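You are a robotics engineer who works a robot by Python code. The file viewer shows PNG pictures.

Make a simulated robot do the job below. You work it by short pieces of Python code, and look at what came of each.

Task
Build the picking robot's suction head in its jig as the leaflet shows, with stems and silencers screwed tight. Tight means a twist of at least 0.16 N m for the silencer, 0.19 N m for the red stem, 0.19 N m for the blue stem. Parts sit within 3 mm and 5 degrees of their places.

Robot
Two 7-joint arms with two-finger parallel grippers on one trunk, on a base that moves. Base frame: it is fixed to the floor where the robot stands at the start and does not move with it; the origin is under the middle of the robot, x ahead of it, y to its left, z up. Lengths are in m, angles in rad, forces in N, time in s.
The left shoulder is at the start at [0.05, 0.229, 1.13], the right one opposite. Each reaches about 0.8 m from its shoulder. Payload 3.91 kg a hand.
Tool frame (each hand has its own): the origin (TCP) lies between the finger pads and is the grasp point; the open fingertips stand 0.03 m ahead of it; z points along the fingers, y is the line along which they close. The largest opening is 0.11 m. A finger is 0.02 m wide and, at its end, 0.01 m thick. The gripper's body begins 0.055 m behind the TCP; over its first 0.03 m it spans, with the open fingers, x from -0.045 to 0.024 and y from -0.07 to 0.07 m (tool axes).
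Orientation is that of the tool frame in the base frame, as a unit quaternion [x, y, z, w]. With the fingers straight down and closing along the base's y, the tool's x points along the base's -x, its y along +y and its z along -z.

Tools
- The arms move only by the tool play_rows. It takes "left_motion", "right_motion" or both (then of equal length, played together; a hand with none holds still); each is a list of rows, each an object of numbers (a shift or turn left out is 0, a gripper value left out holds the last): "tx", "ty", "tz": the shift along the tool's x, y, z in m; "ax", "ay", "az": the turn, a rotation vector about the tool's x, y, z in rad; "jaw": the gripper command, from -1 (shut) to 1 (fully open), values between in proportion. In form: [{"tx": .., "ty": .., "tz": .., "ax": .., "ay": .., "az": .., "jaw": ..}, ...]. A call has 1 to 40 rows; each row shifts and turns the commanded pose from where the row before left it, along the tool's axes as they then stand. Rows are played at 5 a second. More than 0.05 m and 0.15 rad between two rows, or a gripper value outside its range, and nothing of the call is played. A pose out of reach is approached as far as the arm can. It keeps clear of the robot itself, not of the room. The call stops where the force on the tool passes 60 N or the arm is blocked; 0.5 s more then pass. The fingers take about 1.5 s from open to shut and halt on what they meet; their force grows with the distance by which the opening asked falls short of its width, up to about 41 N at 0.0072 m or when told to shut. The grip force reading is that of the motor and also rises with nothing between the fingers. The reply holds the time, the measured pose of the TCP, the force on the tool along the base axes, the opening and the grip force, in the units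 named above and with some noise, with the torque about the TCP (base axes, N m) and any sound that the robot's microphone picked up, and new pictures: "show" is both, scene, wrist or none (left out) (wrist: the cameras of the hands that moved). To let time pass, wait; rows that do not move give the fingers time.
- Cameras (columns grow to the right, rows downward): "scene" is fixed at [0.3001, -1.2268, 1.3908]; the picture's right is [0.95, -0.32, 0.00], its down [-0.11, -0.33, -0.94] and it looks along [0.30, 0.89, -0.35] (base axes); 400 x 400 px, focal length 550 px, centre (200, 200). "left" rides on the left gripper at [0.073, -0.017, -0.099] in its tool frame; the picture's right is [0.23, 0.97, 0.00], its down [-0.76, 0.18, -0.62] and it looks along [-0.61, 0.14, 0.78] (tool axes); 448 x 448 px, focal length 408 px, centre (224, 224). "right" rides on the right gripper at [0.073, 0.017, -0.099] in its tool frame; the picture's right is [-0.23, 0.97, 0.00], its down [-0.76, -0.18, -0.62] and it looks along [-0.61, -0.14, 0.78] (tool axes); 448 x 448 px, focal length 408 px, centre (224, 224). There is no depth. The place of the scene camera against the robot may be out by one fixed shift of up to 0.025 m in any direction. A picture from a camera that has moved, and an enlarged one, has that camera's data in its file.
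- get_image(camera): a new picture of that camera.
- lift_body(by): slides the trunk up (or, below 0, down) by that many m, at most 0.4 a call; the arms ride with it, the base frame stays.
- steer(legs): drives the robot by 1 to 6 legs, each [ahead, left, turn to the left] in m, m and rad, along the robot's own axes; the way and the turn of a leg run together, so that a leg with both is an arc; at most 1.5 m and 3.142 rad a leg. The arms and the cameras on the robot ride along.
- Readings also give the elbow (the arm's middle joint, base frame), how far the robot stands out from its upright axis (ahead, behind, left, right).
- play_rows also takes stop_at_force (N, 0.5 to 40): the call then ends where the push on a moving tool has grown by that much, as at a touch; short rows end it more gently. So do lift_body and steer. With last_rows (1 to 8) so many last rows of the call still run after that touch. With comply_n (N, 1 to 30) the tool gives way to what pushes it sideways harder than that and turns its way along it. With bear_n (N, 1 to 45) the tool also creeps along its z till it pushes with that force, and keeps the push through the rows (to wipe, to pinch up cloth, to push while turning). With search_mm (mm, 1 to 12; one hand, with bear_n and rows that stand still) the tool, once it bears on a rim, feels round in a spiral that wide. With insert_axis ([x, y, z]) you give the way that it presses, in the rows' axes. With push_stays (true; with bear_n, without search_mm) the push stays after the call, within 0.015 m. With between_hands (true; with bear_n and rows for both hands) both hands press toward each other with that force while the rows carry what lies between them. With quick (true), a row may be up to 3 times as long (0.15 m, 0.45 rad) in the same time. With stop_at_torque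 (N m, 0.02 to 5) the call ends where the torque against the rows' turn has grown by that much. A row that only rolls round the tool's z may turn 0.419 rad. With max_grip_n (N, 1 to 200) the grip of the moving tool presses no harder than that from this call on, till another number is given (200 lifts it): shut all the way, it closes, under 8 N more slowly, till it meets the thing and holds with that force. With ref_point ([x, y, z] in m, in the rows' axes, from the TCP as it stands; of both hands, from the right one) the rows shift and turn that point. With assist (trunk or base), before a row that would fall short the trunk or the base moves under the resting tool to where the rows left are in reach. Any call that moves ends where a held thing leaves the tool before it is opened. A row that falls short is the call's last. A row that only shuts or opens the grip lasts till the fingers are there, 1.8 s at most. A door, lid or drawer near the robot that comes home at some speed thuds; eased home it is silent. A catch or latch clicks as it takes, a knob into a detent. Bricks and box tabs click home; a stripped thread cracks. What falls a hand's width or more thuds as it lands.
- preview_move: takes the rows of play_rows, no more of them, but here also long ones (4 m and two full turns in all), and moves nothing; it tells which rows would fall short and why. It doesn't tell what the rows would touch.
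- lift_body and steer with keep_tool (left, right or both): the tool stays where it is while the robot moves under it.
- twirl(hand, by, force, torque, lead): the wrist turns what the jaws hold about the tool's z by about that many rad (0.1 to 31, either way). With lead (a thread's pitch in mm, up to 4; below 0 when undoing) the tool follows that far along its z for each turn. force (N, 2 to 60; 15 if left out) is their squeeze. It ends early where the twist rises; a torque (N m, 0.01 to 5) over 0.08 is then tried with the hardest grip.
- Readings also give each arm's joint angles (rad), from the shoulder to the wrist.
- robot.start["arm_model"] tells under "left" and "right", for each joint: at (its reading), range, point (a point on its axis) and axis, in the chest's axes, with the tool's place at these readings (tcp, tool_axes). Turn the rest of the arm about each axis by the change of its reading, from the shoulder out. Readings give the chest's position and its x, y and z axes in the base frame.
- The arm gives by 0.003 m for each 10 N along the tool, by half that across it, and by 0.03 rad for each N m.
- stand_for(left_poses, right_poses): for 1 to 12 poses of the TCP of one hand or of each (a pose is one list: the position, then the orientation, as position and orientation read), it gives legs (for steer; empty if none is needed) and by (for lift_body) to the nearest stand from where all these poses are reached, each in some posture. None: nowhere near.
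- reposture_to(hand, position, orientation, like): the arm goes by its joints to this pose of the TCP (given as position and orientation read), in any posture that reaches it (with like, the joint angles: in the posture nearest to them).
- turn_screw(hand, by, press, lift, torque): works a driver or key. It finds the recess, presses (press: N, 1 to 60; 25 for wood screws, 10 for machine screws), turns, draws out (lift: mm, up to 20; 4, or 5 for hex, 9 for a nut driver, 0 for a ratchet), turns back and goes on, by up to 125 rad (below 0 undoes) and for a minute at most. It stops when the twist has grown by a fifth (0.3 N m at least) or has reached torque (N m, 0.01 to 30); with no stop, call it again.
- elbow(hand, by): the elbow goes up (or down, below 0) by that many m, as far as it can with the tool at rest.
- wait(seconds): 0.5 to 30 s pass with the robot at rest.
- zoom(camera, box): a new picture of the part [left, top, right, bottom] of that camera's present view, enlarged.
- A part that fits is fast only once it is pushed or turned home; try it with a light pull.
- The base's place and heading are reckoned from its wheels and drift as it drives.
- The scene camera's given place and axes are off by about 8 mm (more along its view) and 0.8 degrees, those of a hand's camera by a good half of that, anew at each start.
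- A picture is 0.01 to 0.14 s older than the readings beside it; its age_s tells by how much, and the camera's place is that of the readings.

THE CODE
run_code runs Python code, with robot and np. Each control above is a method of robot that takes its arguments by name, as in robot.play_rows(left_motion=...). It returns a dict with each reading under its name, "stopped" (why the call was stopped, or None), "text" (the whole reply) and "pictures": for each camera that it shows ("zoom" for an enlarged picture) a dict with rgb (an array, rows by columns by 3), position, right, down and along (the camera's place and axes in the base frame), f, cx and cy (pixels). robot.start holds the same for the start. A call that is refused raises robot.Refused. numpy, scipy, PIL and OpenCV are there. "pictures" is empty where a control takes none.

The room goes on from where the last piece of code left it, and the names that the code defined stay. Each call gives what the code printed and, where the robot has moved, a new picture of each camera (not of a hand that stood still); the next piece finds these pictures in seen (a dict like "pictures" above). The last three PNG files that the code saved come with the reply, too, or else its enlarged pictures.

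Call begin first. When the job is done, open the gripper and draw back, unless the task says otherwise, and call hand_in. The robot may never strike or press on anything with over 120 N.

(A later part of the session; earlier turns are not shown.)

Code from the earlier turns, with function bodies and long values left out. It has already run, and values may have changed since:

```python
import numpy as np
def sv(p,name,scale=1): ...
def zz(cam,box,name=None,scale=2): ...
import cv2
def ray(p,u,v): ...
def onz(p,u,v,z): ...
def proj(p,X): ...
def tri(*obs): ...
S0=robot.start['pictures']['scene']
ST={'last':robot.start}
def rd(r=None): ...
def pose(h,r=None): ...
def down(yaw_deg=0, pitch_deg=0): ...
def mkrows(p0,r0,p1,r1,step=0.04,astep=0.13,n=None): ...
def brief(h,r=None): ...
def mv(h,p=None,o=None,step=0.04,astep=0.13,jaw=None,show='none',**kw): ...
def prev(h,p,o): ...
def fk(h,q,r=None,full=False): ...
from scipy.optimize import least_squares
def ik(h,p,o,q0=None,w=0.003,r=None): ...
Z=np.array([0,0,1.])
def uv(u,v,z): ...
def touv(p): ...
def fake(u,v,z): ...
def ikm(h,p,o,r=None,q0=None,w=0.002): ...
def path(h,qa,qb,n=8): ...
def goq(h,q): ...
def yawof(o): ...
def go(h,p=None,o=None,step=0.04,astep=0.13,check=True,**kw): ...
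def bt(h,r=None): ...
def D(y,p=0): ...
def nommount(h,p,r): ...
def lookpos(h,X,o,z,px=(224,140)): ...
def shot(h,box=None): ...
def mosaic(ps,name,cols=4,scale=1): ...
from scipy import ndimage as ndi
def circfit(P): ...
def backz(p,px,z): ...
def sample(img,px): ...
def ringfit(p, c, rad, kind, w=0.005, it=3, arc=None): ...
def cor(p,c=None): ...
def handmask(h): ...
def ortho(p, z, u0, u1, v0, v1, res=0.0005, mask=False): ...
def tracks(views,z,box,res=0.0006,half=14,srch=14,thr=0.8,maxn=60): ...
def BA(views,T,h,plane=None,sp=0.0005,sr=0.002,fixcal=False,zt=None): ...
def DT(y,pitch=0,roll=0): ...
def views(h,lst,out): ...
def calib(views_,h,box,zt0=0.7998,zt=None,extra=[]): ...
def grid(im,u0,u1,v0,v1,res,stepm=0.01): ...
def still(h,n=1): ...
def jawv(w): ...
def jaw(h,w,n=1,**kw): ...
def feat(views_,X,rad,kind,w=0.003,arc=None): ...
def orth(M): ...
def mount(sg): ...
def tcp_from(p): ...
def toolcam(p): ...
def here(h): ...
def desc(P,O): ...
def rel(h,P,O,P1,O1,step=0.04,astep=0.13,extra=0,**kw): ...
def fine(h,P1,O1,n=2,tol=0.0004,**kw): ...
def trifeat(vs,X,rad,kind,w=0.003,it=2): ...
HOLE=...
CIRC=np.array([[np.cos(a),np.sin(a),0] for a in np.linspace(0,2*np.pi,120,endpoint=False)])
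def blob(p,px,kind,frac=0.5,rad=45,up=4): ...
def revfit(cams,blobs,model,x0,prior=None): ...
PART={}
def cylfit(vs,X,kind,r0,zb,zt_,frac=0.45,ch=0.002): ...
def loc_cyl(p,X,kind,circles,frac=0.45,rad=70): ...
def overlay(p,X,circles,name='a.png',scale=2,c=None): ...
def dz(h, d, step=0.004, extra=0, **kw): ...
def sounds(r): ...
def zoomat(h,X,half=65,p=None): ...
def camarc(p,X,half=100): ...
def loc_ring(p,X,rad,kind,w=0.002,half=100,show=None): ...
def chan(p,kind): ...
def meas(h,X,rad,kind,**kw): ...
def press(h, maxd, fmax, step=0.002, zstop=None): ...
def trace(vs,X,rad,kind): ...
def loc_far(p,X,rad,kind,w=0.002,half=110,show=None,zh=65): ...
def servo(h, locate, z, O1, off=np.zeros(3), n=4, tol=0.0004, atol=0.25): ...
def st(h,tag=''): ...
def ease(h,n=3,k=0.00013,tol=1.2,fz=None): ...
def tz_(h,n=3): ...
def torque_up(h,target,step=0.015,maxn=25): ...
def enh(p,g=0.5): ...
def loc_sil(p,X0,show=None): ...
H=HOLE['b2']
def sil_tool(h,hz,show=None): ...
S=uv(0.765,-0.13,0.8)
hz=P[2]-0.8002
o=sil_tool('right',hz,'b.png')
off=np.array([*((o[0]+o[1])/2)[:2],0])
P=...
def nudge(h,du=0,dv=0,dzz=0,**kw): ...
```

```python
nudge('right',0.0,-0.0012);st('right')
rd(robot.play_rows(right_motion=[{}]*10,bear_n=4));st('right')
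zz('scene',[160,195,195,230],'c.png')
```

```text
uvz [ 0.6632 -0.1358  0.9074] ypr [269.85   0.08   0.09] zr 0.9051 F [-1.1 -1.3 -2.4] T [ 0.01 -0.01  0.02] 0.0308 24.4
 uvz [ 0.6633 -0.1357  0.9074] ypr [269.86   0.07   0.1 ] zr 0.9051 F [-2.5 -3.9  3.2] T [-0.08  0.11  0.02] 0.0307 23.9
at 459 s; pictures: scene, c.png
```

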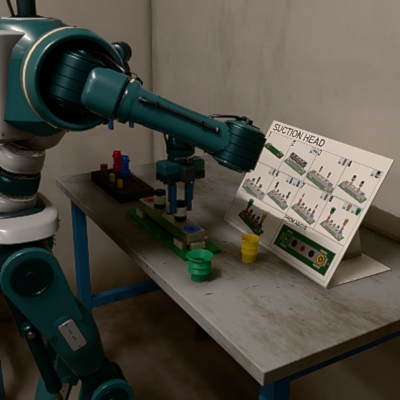

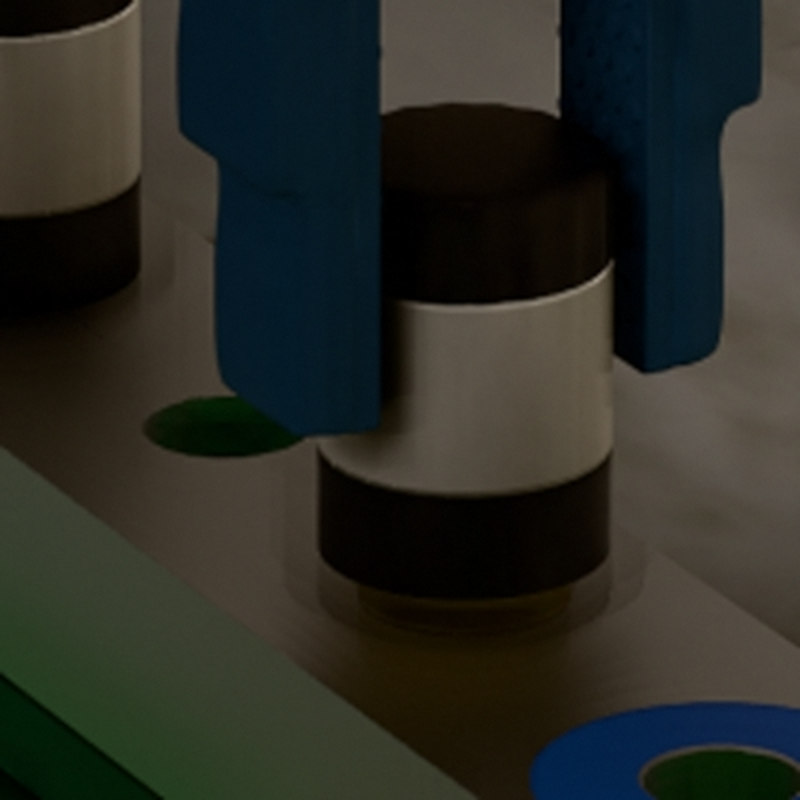

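```python
ease('right',3)
for i in range(2):
    r=rd(robot.play_rows(right_motion=[{'az':0.2}]*5+[{},{}],bear_n=4,stop_at_torque=0.15));st('right',i)
    if r['stopped']: break
zz('scene',[160,195,195,230],'b.png')
if not r['stopped']:
    ease('right',3)
    r=rd(robot.twirl(hand='right',by=20,force=15,torque=0.22,lead=2));st('right')
zz('scene',[160,195,195,230],'c.png')
```

```text
ease F [-2.  -4.2  4.6]
  ease F [-2.1 -0.6  4. ]
  ease F [-2.7 -0.9  4.4]
0 uvz [ 0.6624 -0.135   0.9052] ypr [212.6    0.1    0.11] zr 0.9060 F [-3.1  0.1  2.1] T [ 0.    0.02 -0.02] 0.0307 24.0
1 uvz [ 0.6617 -0.1346  0.906 ] ypr [155.56   0.02  -0.01] zr 0.9047 F [-2.7  3.8  5.2] T [-0.1   0.01  0.02] 0.0307 24.5
  ease F [-3.3  3.8  4.4]
  ease F [-0.1  2.3  4. ]
  ease F [-0.4  2.6  4.5]
 uvz [ 0.6632 -0.1362  0.8996] ypr [155.12   0.23  -0.01] zr 0.9000 F [0.9 0.5 0.3] T [ 0.01 -0.    0.  ] 0.0477 0.0
  > fingers rolled: 15.9
  > strokes: 7
  > stopped: the twist at the wrist rose to the torque asked for
at 537 s; pictures: scene, right, b.png, c.png
```

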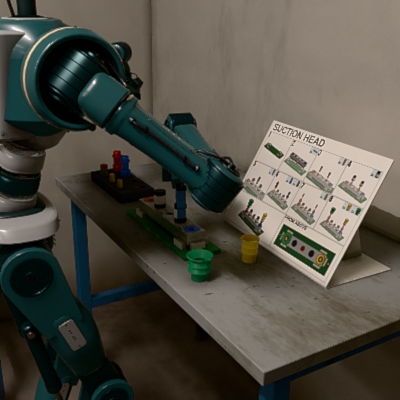

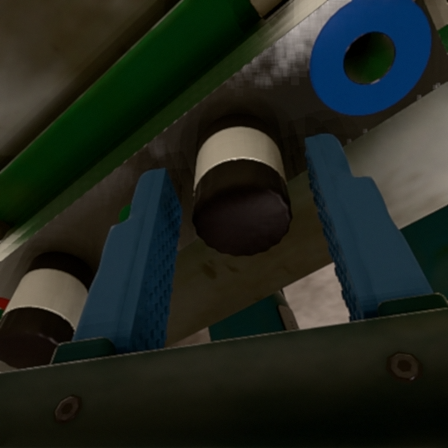

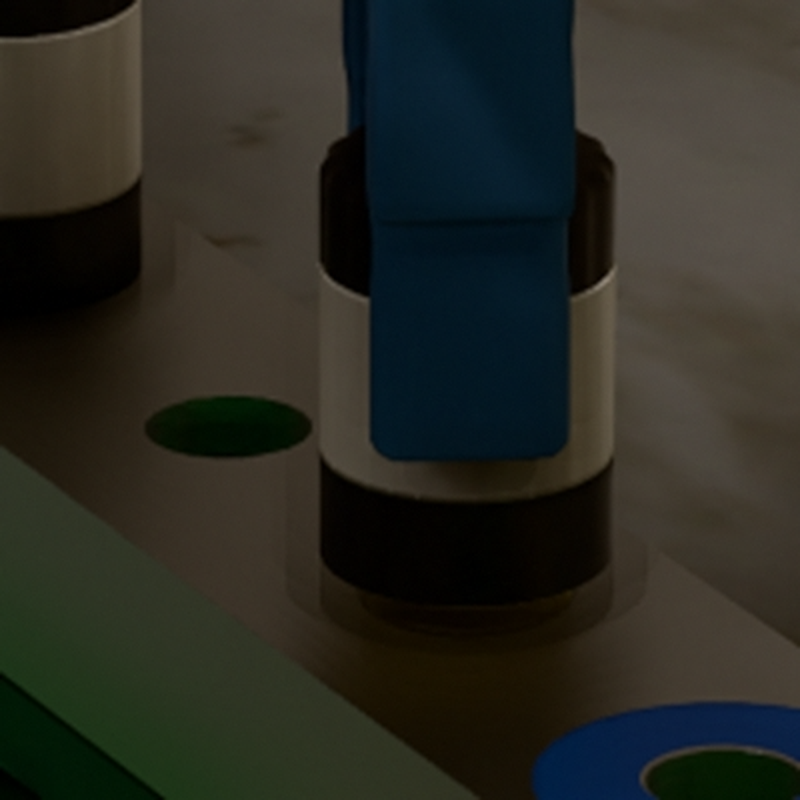

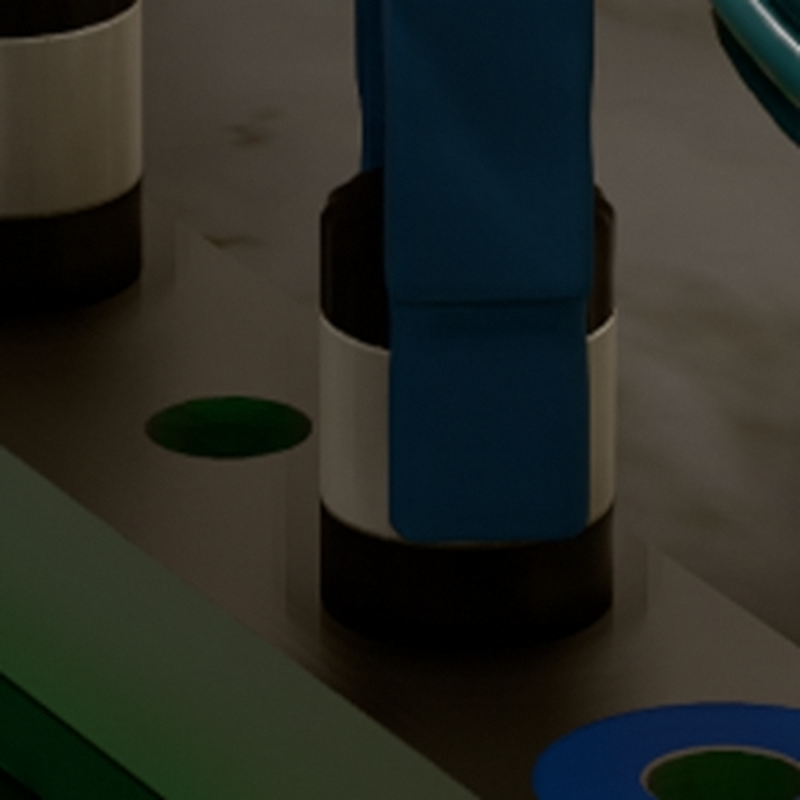

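```python
print(touv(ST['last']['right_elbow']),ST['last']['right_joint angles'],ST['last']['chest position'])
if ST['last']['right_elbow'][2]<1.13:
    r=rd(robot.elbow(hand='right',by=float(1.17-ST['last']['right_elbow'][2])));print(touv(r['right_elbow']),r['right_joint angles'],r['stopped']);st('right')
jaw('right',0,2,max_grip_n=200);st('right');ease('right',2)
ok=torque_up('right',0.21,0.02,10);print(ok)
```

```text
[ 0.5801 -0.4216  1.0431] [0.815, 0.499, -1.246, 2.019, -2.203, 1.765, 1.791] [0.3277, 0.0018, 1.2324]
[ 0.6443 -0.4248  1.1702] [1.351, 0.511, -1.834, 2.014, -1.916, 1.332, 2.016] None
 uvz [ 0.663  -0.1358  0.8994] ypr [155.08   0.25  -0.02] zr 0.8998 F [-1.   0.6 -0.5] T [-0.03  0.02 -0.01] 0.0477 0.0
 uvz [ 0.6629 -0.1361  0.8996] ypr [155.09   0.23  -0.02] zr 0.9000 F [0.5 0.2 0.1] T [0.01 0.02 0.02] 0.0308 40.9
  ease F [ 0.3  0.8 -1.4]
  start T [0.001 0.007 0.02 ] F [-0.1 -0.2  0.1]
  cmd 0.020 turned 0.010 Tz 0.280 Txy [-0.01  0.02] F [ 0.2 -0.1 -0.2] 0.0308
True
at 544 s; pictures: scene, right
```

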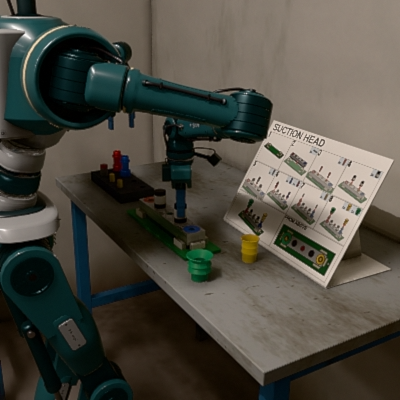

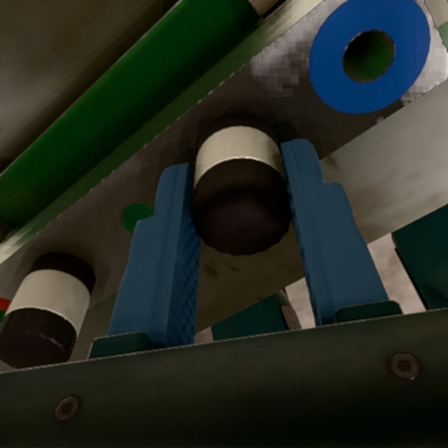

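```python
rd(robot.play_rows(right_motion=[{'az':-0.008},{}]));jaw('right',0.052,1);dz('right',-0.12,0.02)
go('right',uv(0.64,-0.50,1.10),D(200));bt('right');print(touv(ST['last']['right_elbow']))
X=PART['sens']
go('left',[X[0],X[1],0.98],D(90),jaw=jawv(0.044));go('left',[X[0],X[1],0.905],D(90));print(ST['last']['left_joint angles'])
SC=[(0.0115,0.8555),(0.0115,0.864),(0.0105,0.865)]
P,O,p,X=servo('left',lambda p:loc_cyl(p,PART['sens'],'red',SC)[0],0.905,D(90),n=2,tol=0.0006,atol=0.35)
print(loc_cyl(p,PART['sens'],'red',SC));pz=zoomat('left',X-Z*0.01,80,p);overlay(pz,X,SC+[(0.0115,0.829)])
```

```text
right t 549.8 uvz [ 0.6381 -0.5007  1.0989] ypr [199.9  -0.2  -0.3] F [ 0.4 -0.2  0.5] T [0.01 0.01 0.01] gap 0.052 gf 0.0 stop None
[ 0.3596 -0.5997  1.2338]
[1.272, 1.517, -1.724, 2.002, -1.787, 1.173, -1.051]
 servo [0.6509 0.3553 0.865 ] e(tool) [-1.4  -2.29] dz -0.9 ang [-0.1  -0.16  0.15]
 servo [0.6526 0.3557 0.865 ] e(tool) [0.54 0.26] dz -0.7 ang [-0.02 -0.02  0.22]
 servo [0.6522 0.3556 0.865 ] e(tool) [0.35 0.63] dz -0.9 ang [-0.03  0.    0.25]
(array([0.5699, 0.4765, 0.865 ]), np.float64(0.00043549030503554117), np.float64(0.23091425066718202))
at 553 s; pictures: scene, right, left, a.png
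```

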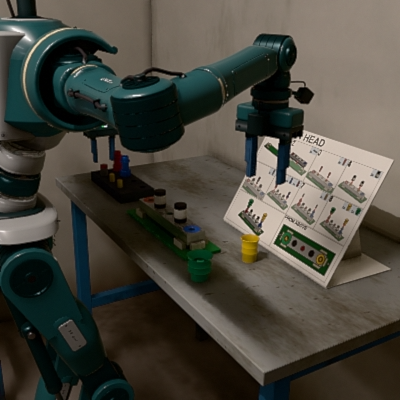

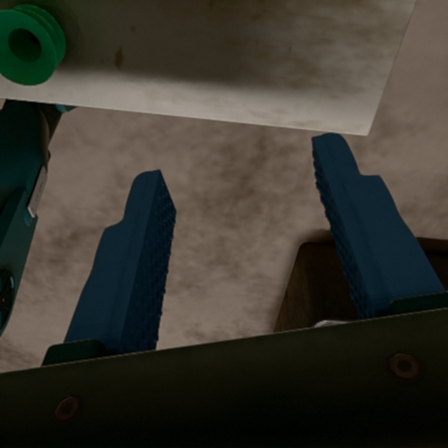

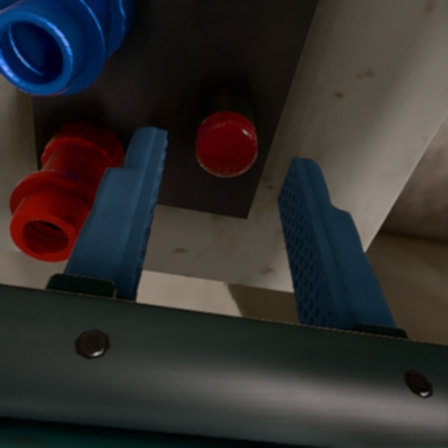

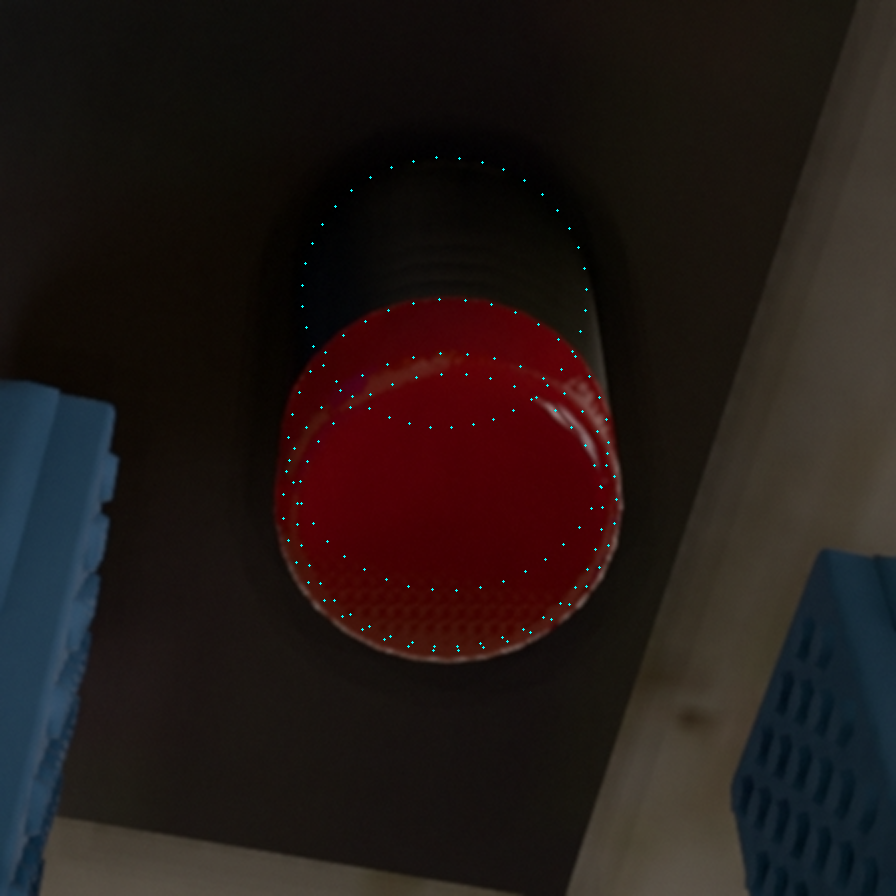

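```python
rd(robot.play_rows(left_motion=[{'ty':0.0004}]))
r=dz('left',P[2]-0.871,0.004,stop_at_force=4);P,O=st('left')
assert not r['stopped']
r=jaw('left',0,2,max_grip_n=35);Pg,Og=st('left')
r=dz('left',-0.052,0.004,extra=2,stop_at_force=15);P,O=st('left')
hz=Pg[2]-0.829
pz=shot('left',[140,70,310,240]);overlay(pz,[0,0],[(0.012,hz),(0.012,hz-0.0265),(0.012,hz-0.035),(0.0085,hz+0.022)],'a.png',2,toolcam(pz))
sv({'rgb':enh(zz('scene',[80,125,140,185]),0.7)},'c.png',2)
```

```text
uvz [0.6527 0.356  0.8726] ypr [89.8  -0.18 -0.  ] zr 0.8715 F [0.3 1.  0.8] T [-0.03 -0.   -0.03] 0.0435 0.1
 uvz [0.6525 0.3561 0.8726] ypr [89.81 -0.19 -0.01] zr 0.8715 F [-1.1  0.2  0.5] T [-0.03  0.02  0.03] 0.023 32.3
 uvz [0.6544 0.3563 0.9233] ypr [89.82 -0.07  0.07] zr 0.9229 F [ 0.3 -0.2 -1. ] T [-0.01  0.01 -0.01] 0.023 32.2
at 560 s; pictures: scene, left, a.png, c.png
```

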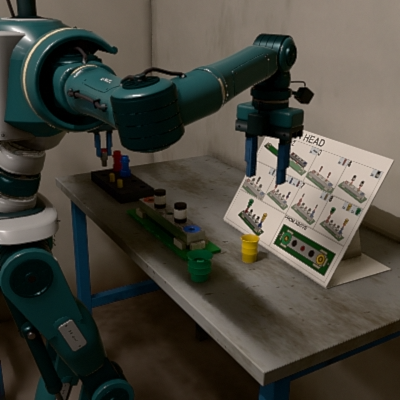

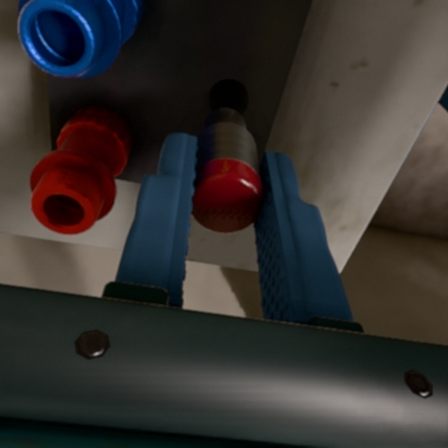

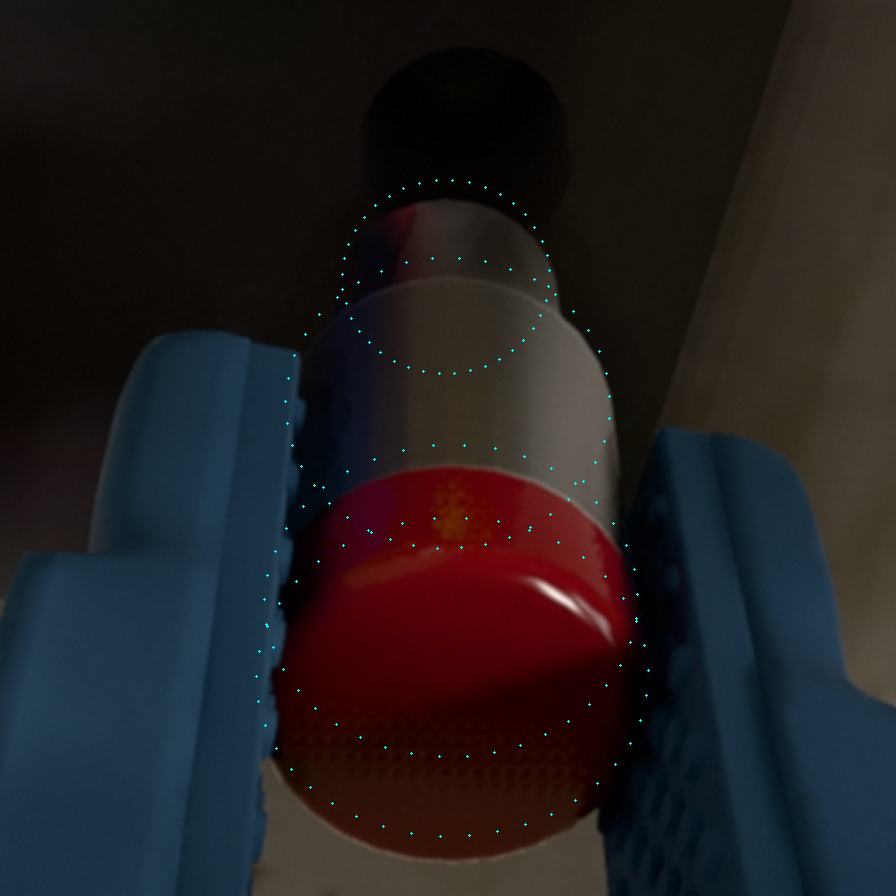

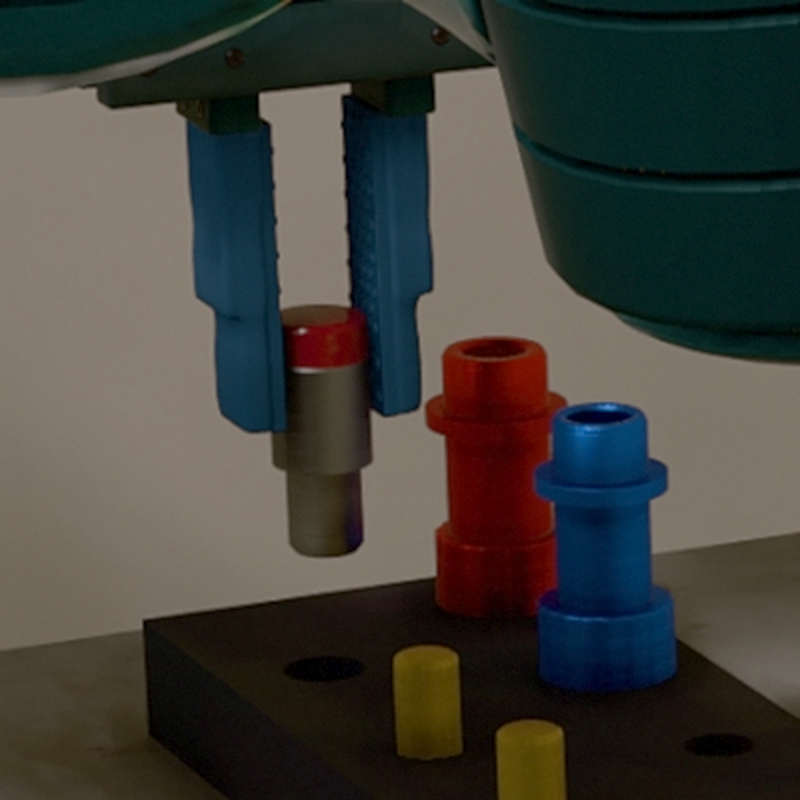

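```python
H=HOLE['mid']
go('left',[P[0],P[1],0.99],D(90));go('left',[H[0],H[1],0.99],D(90));go('left',[H[0],H[1],0.932],D(90),step=0.02)
P,O,p,X=servo('left',lambda p:loc_ring(p,H-Z*0.001,0.009,'-R',0.0015,85,'a.png'),0.926,D(90),off=np.array([-0.0012,0.0002,0]),n=2,tol=0.0006,atol=0.35)
def szoom(X,half=17.5,name='c.png',lines=True):
    px=proj(S0,X+SOFF);z=zz('scene',[px[0]-half,px[1]-half,px[0]+half,px[1]+half]);im=cv2.resize(enh(z,0.6),None,fx=2,fy=2,interpolation=cv2.INTER_CUBIC)
    if name: sv({'rgb':im},name)
    return z
SOFF=np.array([-0.008,0,0.0])
szoom(H+Z*0.015)
```

```text
ring r 0.0092 sd 0.00005 n 69 servo [ 0.6634 -0.0819  0.851 ] e(tool) [ 0.03 -0.7 ] dz -3.4 ang [-0.09  0.21 -0.07]
  ring r 0.0092 sd 0.00005 n 65 servo [ 0.6638 -0.0826  0.851 ] e(tool) [ 0.94 -0.31] dz -0.0 ang [-0.14  0.17 -0.06]
  ring r 0.0092 sd 0.00006 n 67 servo [ 0.6636 -0.0827  0.851 ] e(tool) [ 0.43 -0.62] dz 0.8 ang [-0.11  0.19 -0.09]
at 566 s; pictures: scene, left, a.png, c.png
```

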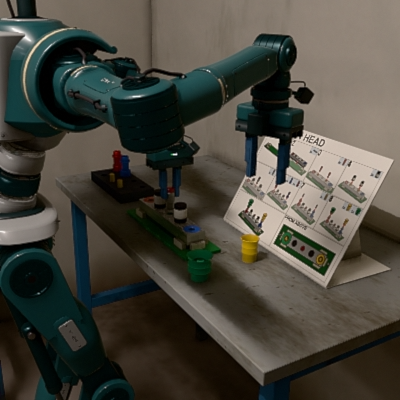

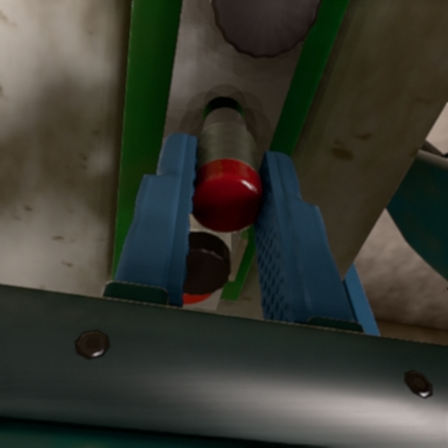

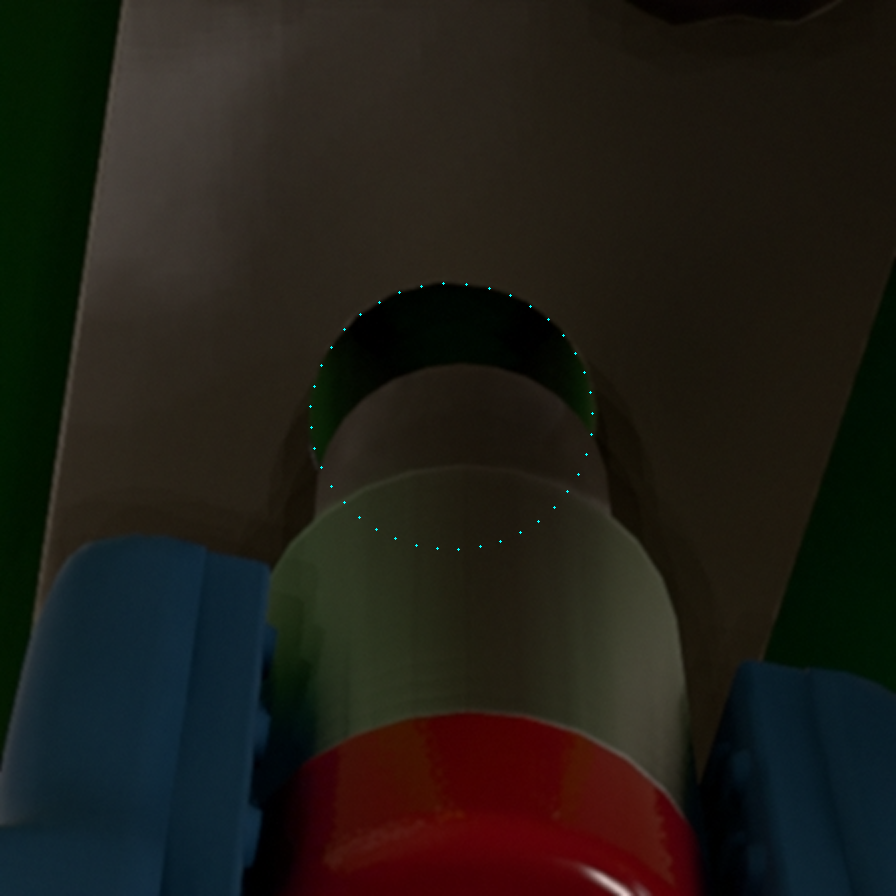

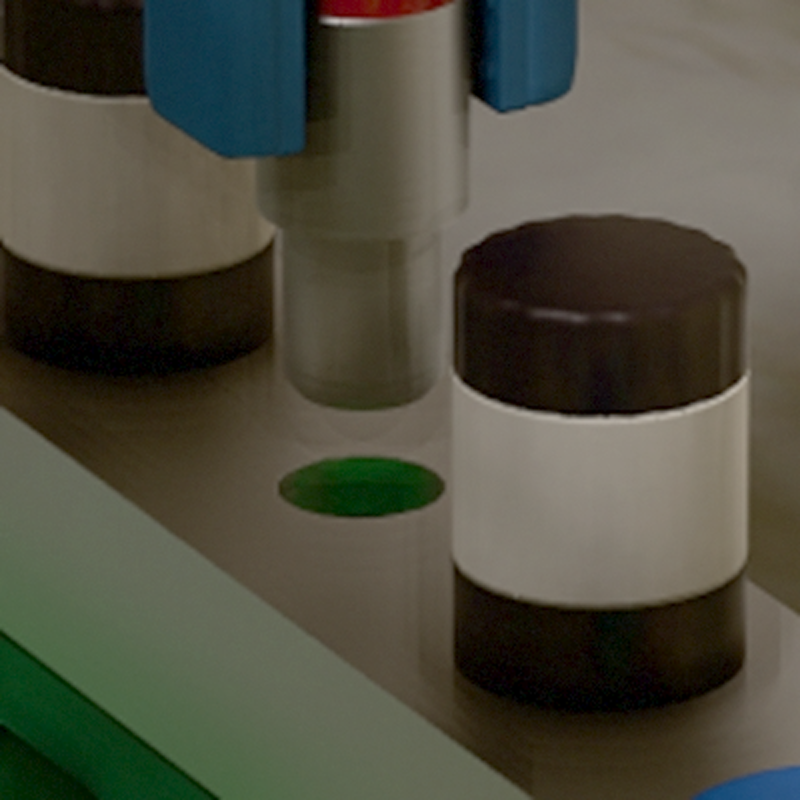

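```python
nudge('left',0.0005,0.0008,-0.004)
r=dz('left',0.03,0.002,stop_at_force=4);P,O=st('left')
if P[2]<0.911:
    ease('left',2);r=press('left',0.030,18)
szoom(H+Z*0.015)
```

```text
STOPPED: stopped in row 8 (left hand): the force on the tool changed by as much as was asked; the commanded pose now li
 uvz [ 0.6619 -0.082   0.9114] ypr [90.03 -0.24 -0.11] zr 0.9131 F [-0.9  1.3 -0.8] T [ 0.05  0.05 -0.01] 0.023 32.4
  > stopped in row 8 (left hand): the force on the tool changed by as much as was asked; the commanded pose now lies on the row's line, as far along as the tool got
at 569 s; pictures: scene, left, c.png
```

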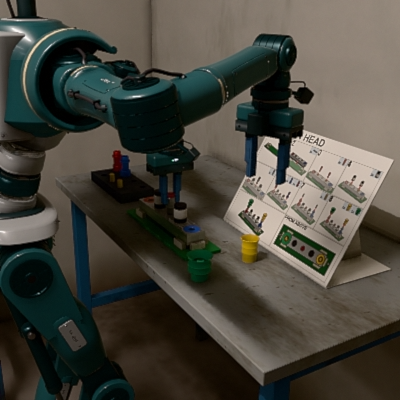

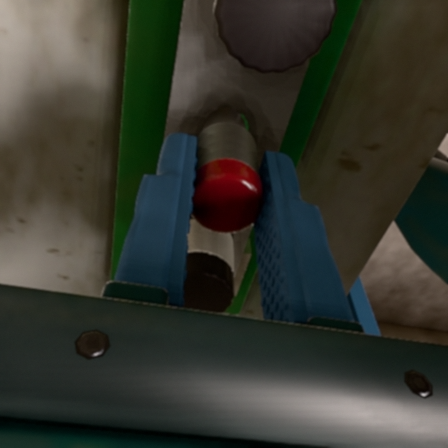

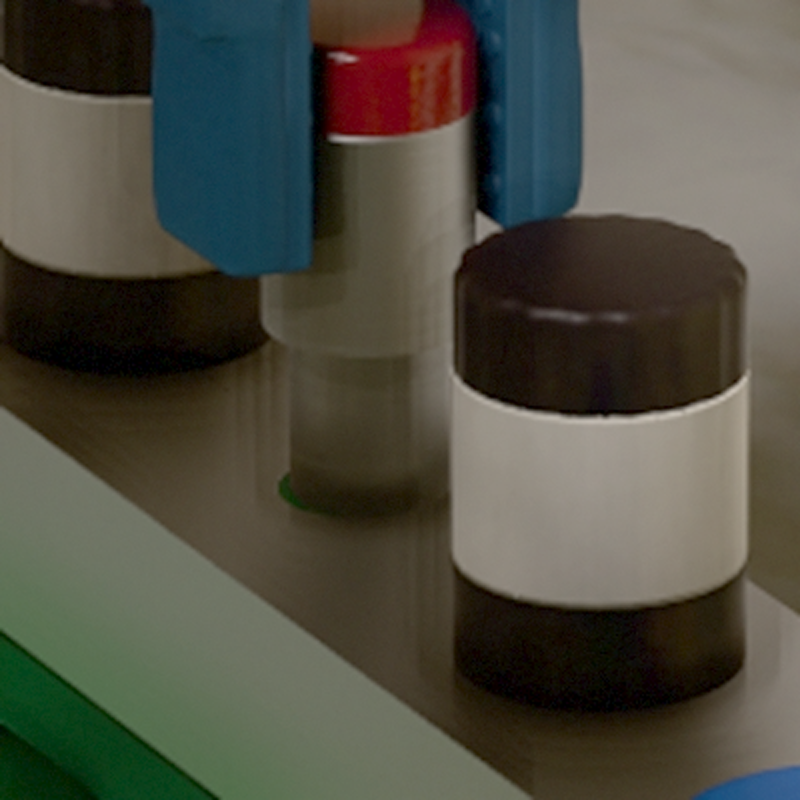

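```python
nudge('left',-0.0005,0.0007);st('left')
r=press('left',0.008,6)
szoom(H+Z*0.015)
```

```text
uvz [ 0.6619 -0.0819  0.9114] ypr [90.04 -0.17 -0.13] zr 0.9131 F [ 0.4 -0.3 -0.5] T [0.02 0.01 0.02] 0.023 32.6
  cmd 2.0 z 0.9093 F [ 0.7  0.6 -0.2] T [0.   0.01 0.03] 0.023
  cmd 4.0 z 0.9075 F [-0.2 -0.3  0.3] T [-0.04 -0.02  0.  ] 0.023
  cmd 6.0 z 0.9058 F [ 0.6 -0.6 -0.4] T [ 0.01 -0.   -0.02] 0.023
  cmd 8.0 z 0.9043 F [ 0.3 -0.3  0. ] T [-0.01  0.    0.01] 0.023
at 572 s; pictures: scene, left, c.png
```

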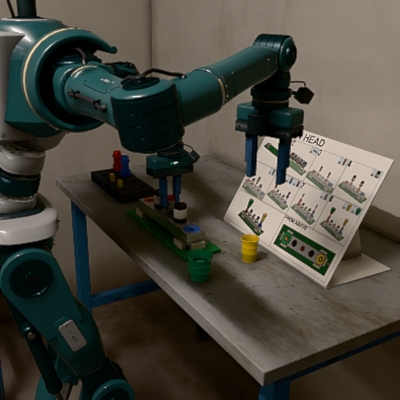

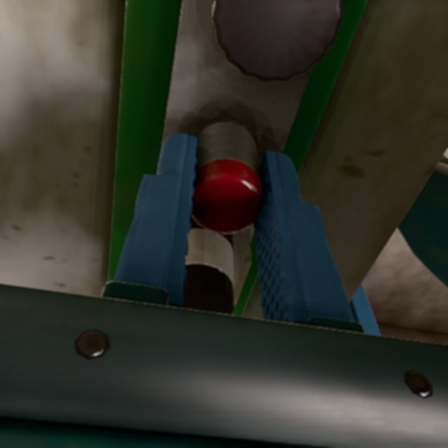

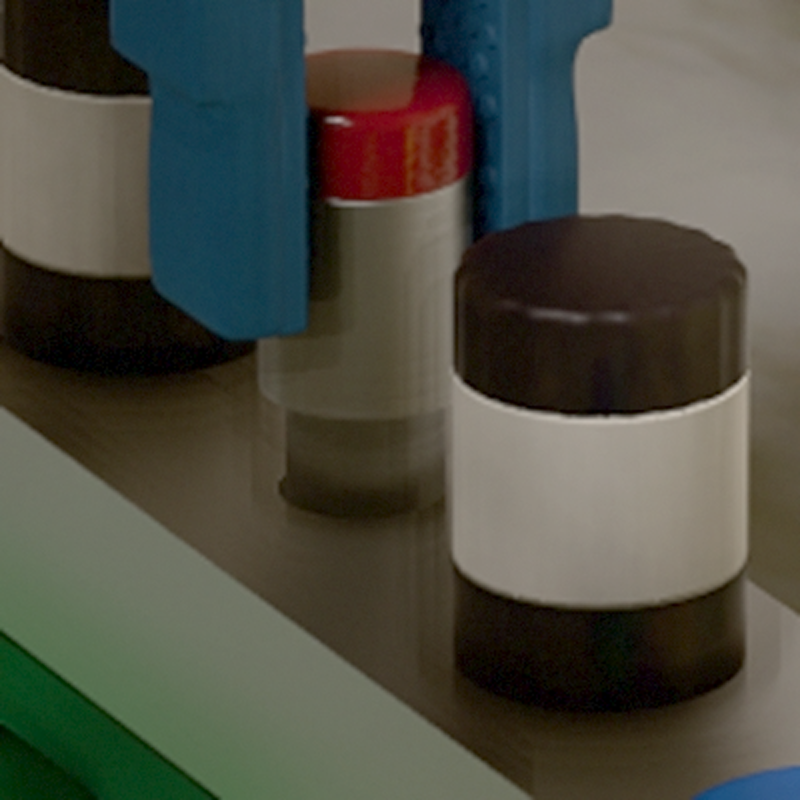

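```python
r=press('left',0.026,19)
szoom(H+Z*0.015)
```

```text
cmd 2.0 z 0.9016 F [ 0.   0.1 -1.3] T [0.   0.02 0.02] 0.023
  cmd 4.0 z 0.8992 F [ 0.6  0.4 -0.2] T [ 0.02 -0.    0.01] 0.023
  cmd 6.0 z 0.8968 F [ 0.5 -0.3 -1. ] T [-0.02 -0.03 -0.02] 0.023
  cmd 8.0 z 0.8964 F [ 0.1  0.4 -0.4] T [-0.    0.05  0.02] 0.023
  cmd 10.0 z 0.8937 F [-0.2 -0.6 -0.6] T [-0.01 -0.01  0.  ] 0.023
  cmd 12.0 z 0.8918 F [ 1.3  3.1 -0.9] T [-0.04 -0.03 -0.04] 0.023
  > heard: snap
  cmd 14.0 z 0.8918 F [0.6 3.9 2.3] T [0.05 0.02 0.02] 0.023
  cmd 16.0 z 0.8918 F [0.6 3.6 7.2] T [ 0.07  0.04 -0.03] 0.023
  cmd 18.0 z 0.8918 F [ 0.   3.7 13.9] T [0.07 0.1  0.05] 0.023
  cmd 20.0 z 0.8918 F [-1.4  3.8 16.6] T [0.14 0.07 0.01] 0.023
  cmd 22.0 z 0.8918 F [-1.8  5.6 20.8] T [0.15 0.08 0.02] 0.023
at 580 s; pictures: scene, left, c.png
```

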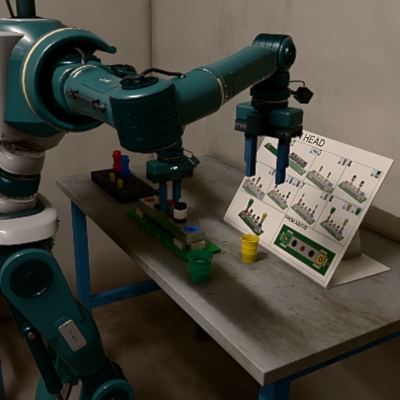

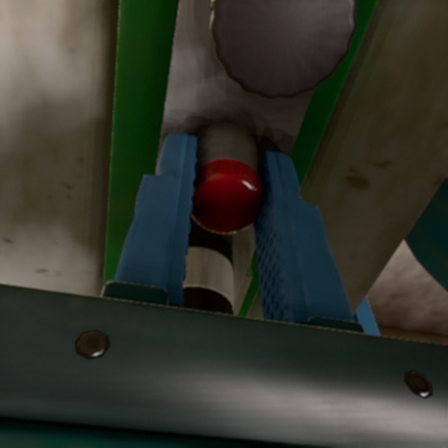

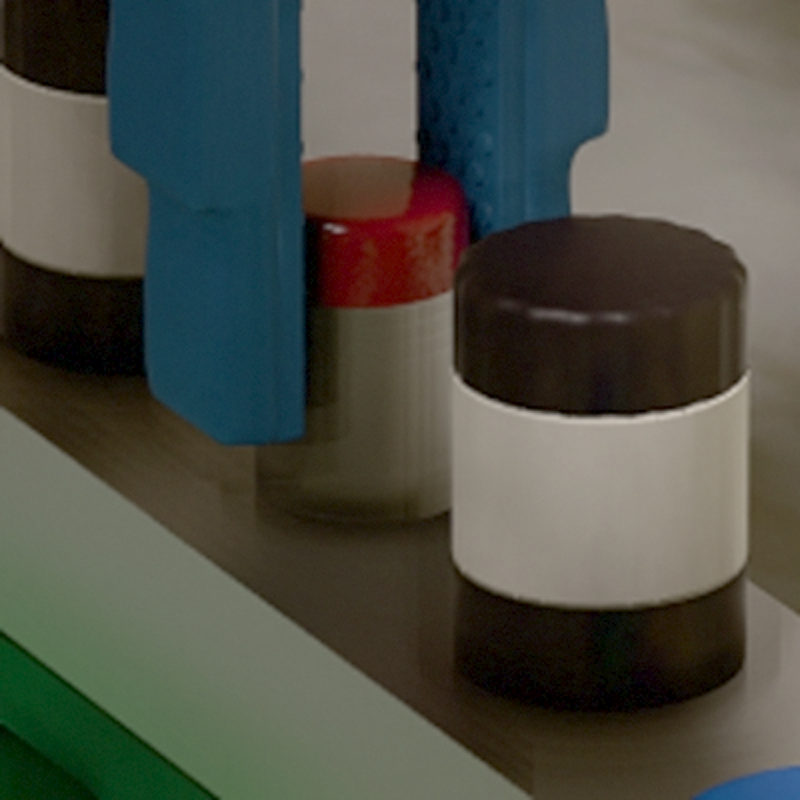

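```python
r=dz('left',-0.0105,0.002,extra=2);st('left')
jaw('left',0.044,1);dz('left',-0.10,0.02)
go('left',uv(0.712,0.20,1.02),D(90),jaw=jawv(0.07))
go('right',uv(0.62,-0.52,1.16),D(200))
z1=zz('scene',[100,143,140,183]);sv({'rgb':enh(z1,0.6)},'a.png',2.5)
szoom(HOLE['mid']+Z*0.02,35,'b.png')
print(touv(PART['blue']),touv(PART['red']),z1['f'])
```

```text
uvz [ 0.6622 -0.0813  0.8913] ypr [90.09 -0.2  -0.01] zr 0.8918 F [ 2.   1.6 -2.8] T [ 0.02 -0.   -0.03] 0.023 32.3
[0.7123 0.3239 0.893 ] [0.7119 0.3889 0.8928] 5495.0
at 587 s; pictures: scene, right, left, a.png, b.png
```

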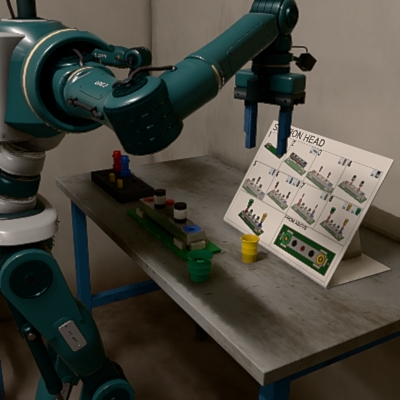

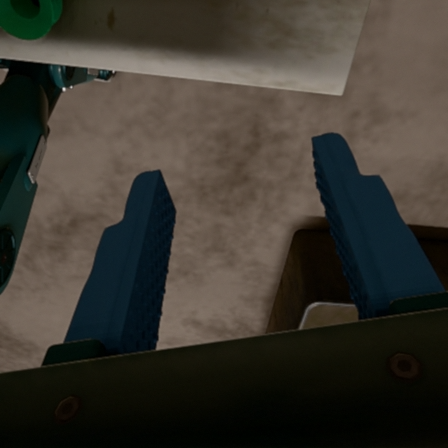

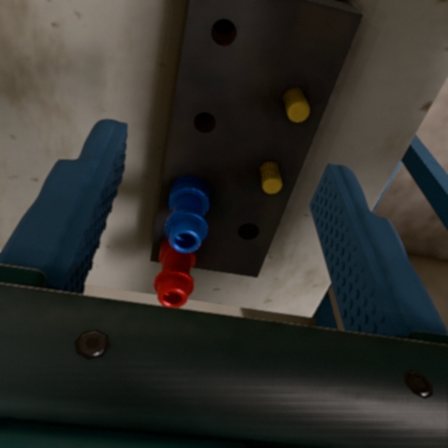

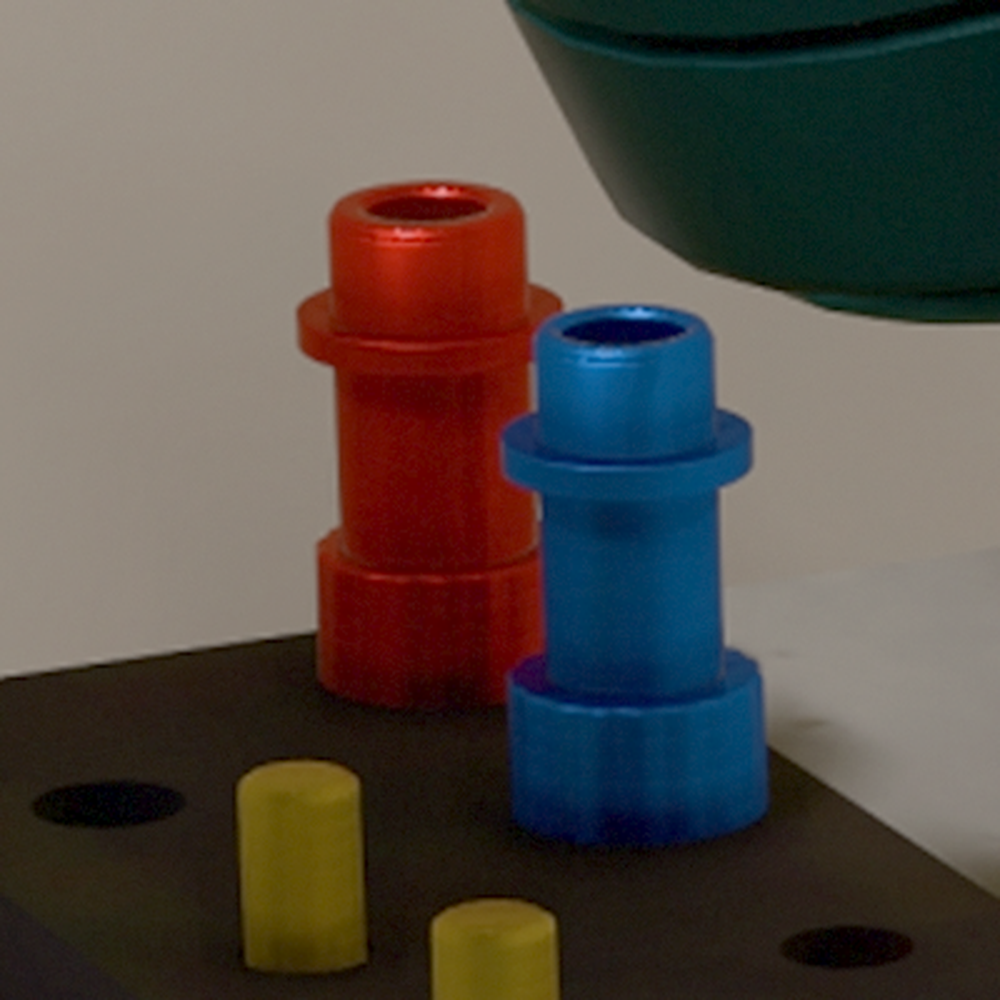

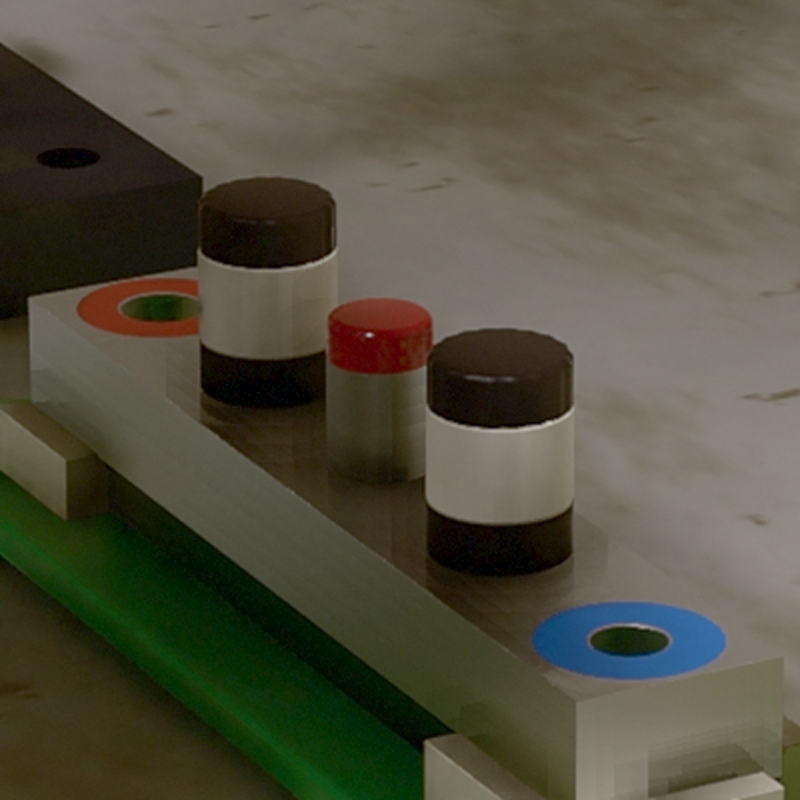

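```python
def stemC(rn,rf,z0): return [(0.0165,z0),(0.0165,z0+0.0175),(rf,z0+0.0445),(rf,z0+0.0485),(rn,z0+0.0625),(rn-0.0015,z0+0.064)]
def loc_hull(p,X,kind,circles,thr=0.3,show=None,half=100,cam=cor):
    zm=np.mean([z for r_,z in circles]);px=proj(cam(p),[X[0],X[1],zm]);x=float(np.clip(px[0],half,448-half));y=float(np.clip(px[1],half,448-half))
    pz=shot(p['h'],[x-half,y-half,x+half,y+half]);c=cam(pz)
    a=ndi.gaussian_filter(np.asarray(pz['rgb']).astype(float),(0.8,0.8,0));s=chan({'rgb':a},kind)/(a.max(2)+12)
    pts=np.vstack([proj(c,np.array([X[0],X[1],z])+CIRC*(r_+0.004)) for r_,z in circles]);m=np.zeros(s.shape,np.uint8);cv2.fillConvexPoly(m,cv2.convexHull(pts.astype(np.int32)),1)
    lab,n=ndi.label(ndi.binary_opening((s>thr)&(m>0),iterations=2));k=np.argmax(ndi.sum(lab>0,lab,range(1,n+1)))+1
    yy,xx=np.nonzero(lab==k);b=np.c_[xx+.5,yy+.5]
    x,e=revfit([c],[b],lambda x:[(r_+x[2],z) for r_,z in circles],[X[0],X[1],0.0])
    print('  hull dr %.2f rms %.1f'%(x[2]*1000,e),end='');Xn=np.array([x[0],x[1],X[2]])
    if show:
        q=dict(pz);im=enh(pz,0.7);im[(lab==k)&~ndi.binary_erosion(lab==k)]=(255,255,0);q['rgb']=im;overlay(q,Xn,circles,show,2,c)
    return Xn
X=PART['blue'];BC=stemC(0.0115,0.016,0.829)
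go('left',[X[0],X[1],0.99],D(90),jaw=jawv(0.045));go('left',[X[0],X[1],0.94],D(90))
P,O,p,X=servo('left',lambda p:loc_hull(p,PART['blue'],'blue',BC,0.35,'a.png'),0.94,D(90),n=2,tol=0.0006,atol=0.35)
```

```text
hull dr 0.19 rms 1.1 servo [0.7119 0.3247 0.893 ] e(tool) [-3.39  0.78] dz -0.1 ang [ 0.14 -0.09  0.3 ]
  hull dr 0.14 rms 1.1 servo [0.7121 0.3251 0.893 ] e(tool) [-1.51  0.01] dz -0.7 ang [0.06 0.02 0.37]
  hull dr 0.20 rms 1.1 servo [0.712 0.325 0.893] e(tool) [-0.15 -0.21] dz -1.2 ang [0.13 0.04 0.34]
at 590 s; pictures: scene, left, a.png
```

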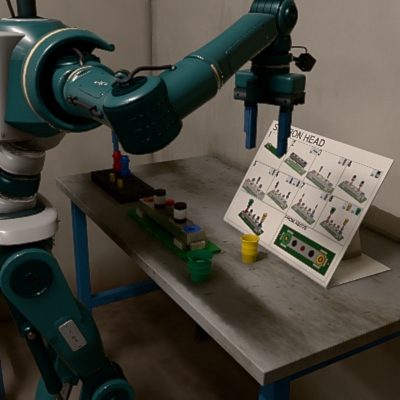

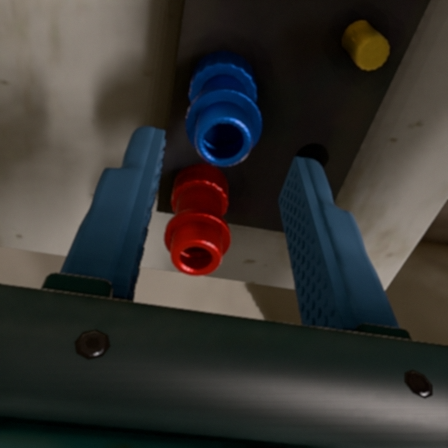

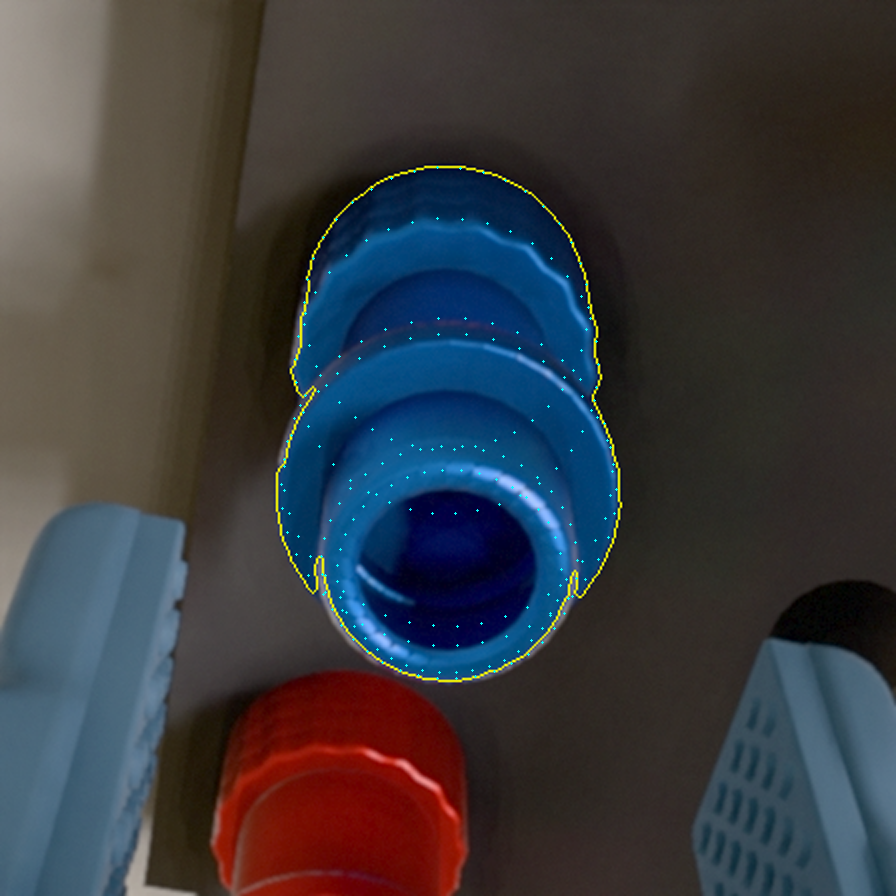

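```python
r=dz('left',P[2]-0.9115,0.004,extra=2);P,O=st('left')
P,O,p=here('left');X=loc_hull(p,PART['blue'],'blue',BC,0.55,'a.png');print(O.inv().apply(X-P))
z1=zz('scene',[105,138,145,178]);sv({'rgb':enh(z1,0.6)},'b.png',2)
```

```text
uvz [0.7113 0.3247 0.9106] ypr [89.59 -0.01  0.02] zr 0.9111 F [-0.1 -0.1 -0.3] T [ 0.    0.   -0.01] 0.0447 0.0
  hull dr -0.21 rms 1.5[-0.0006 -0.0001  0.0176]
at 593 s; pictures: scene, left, a.png, b.png
```

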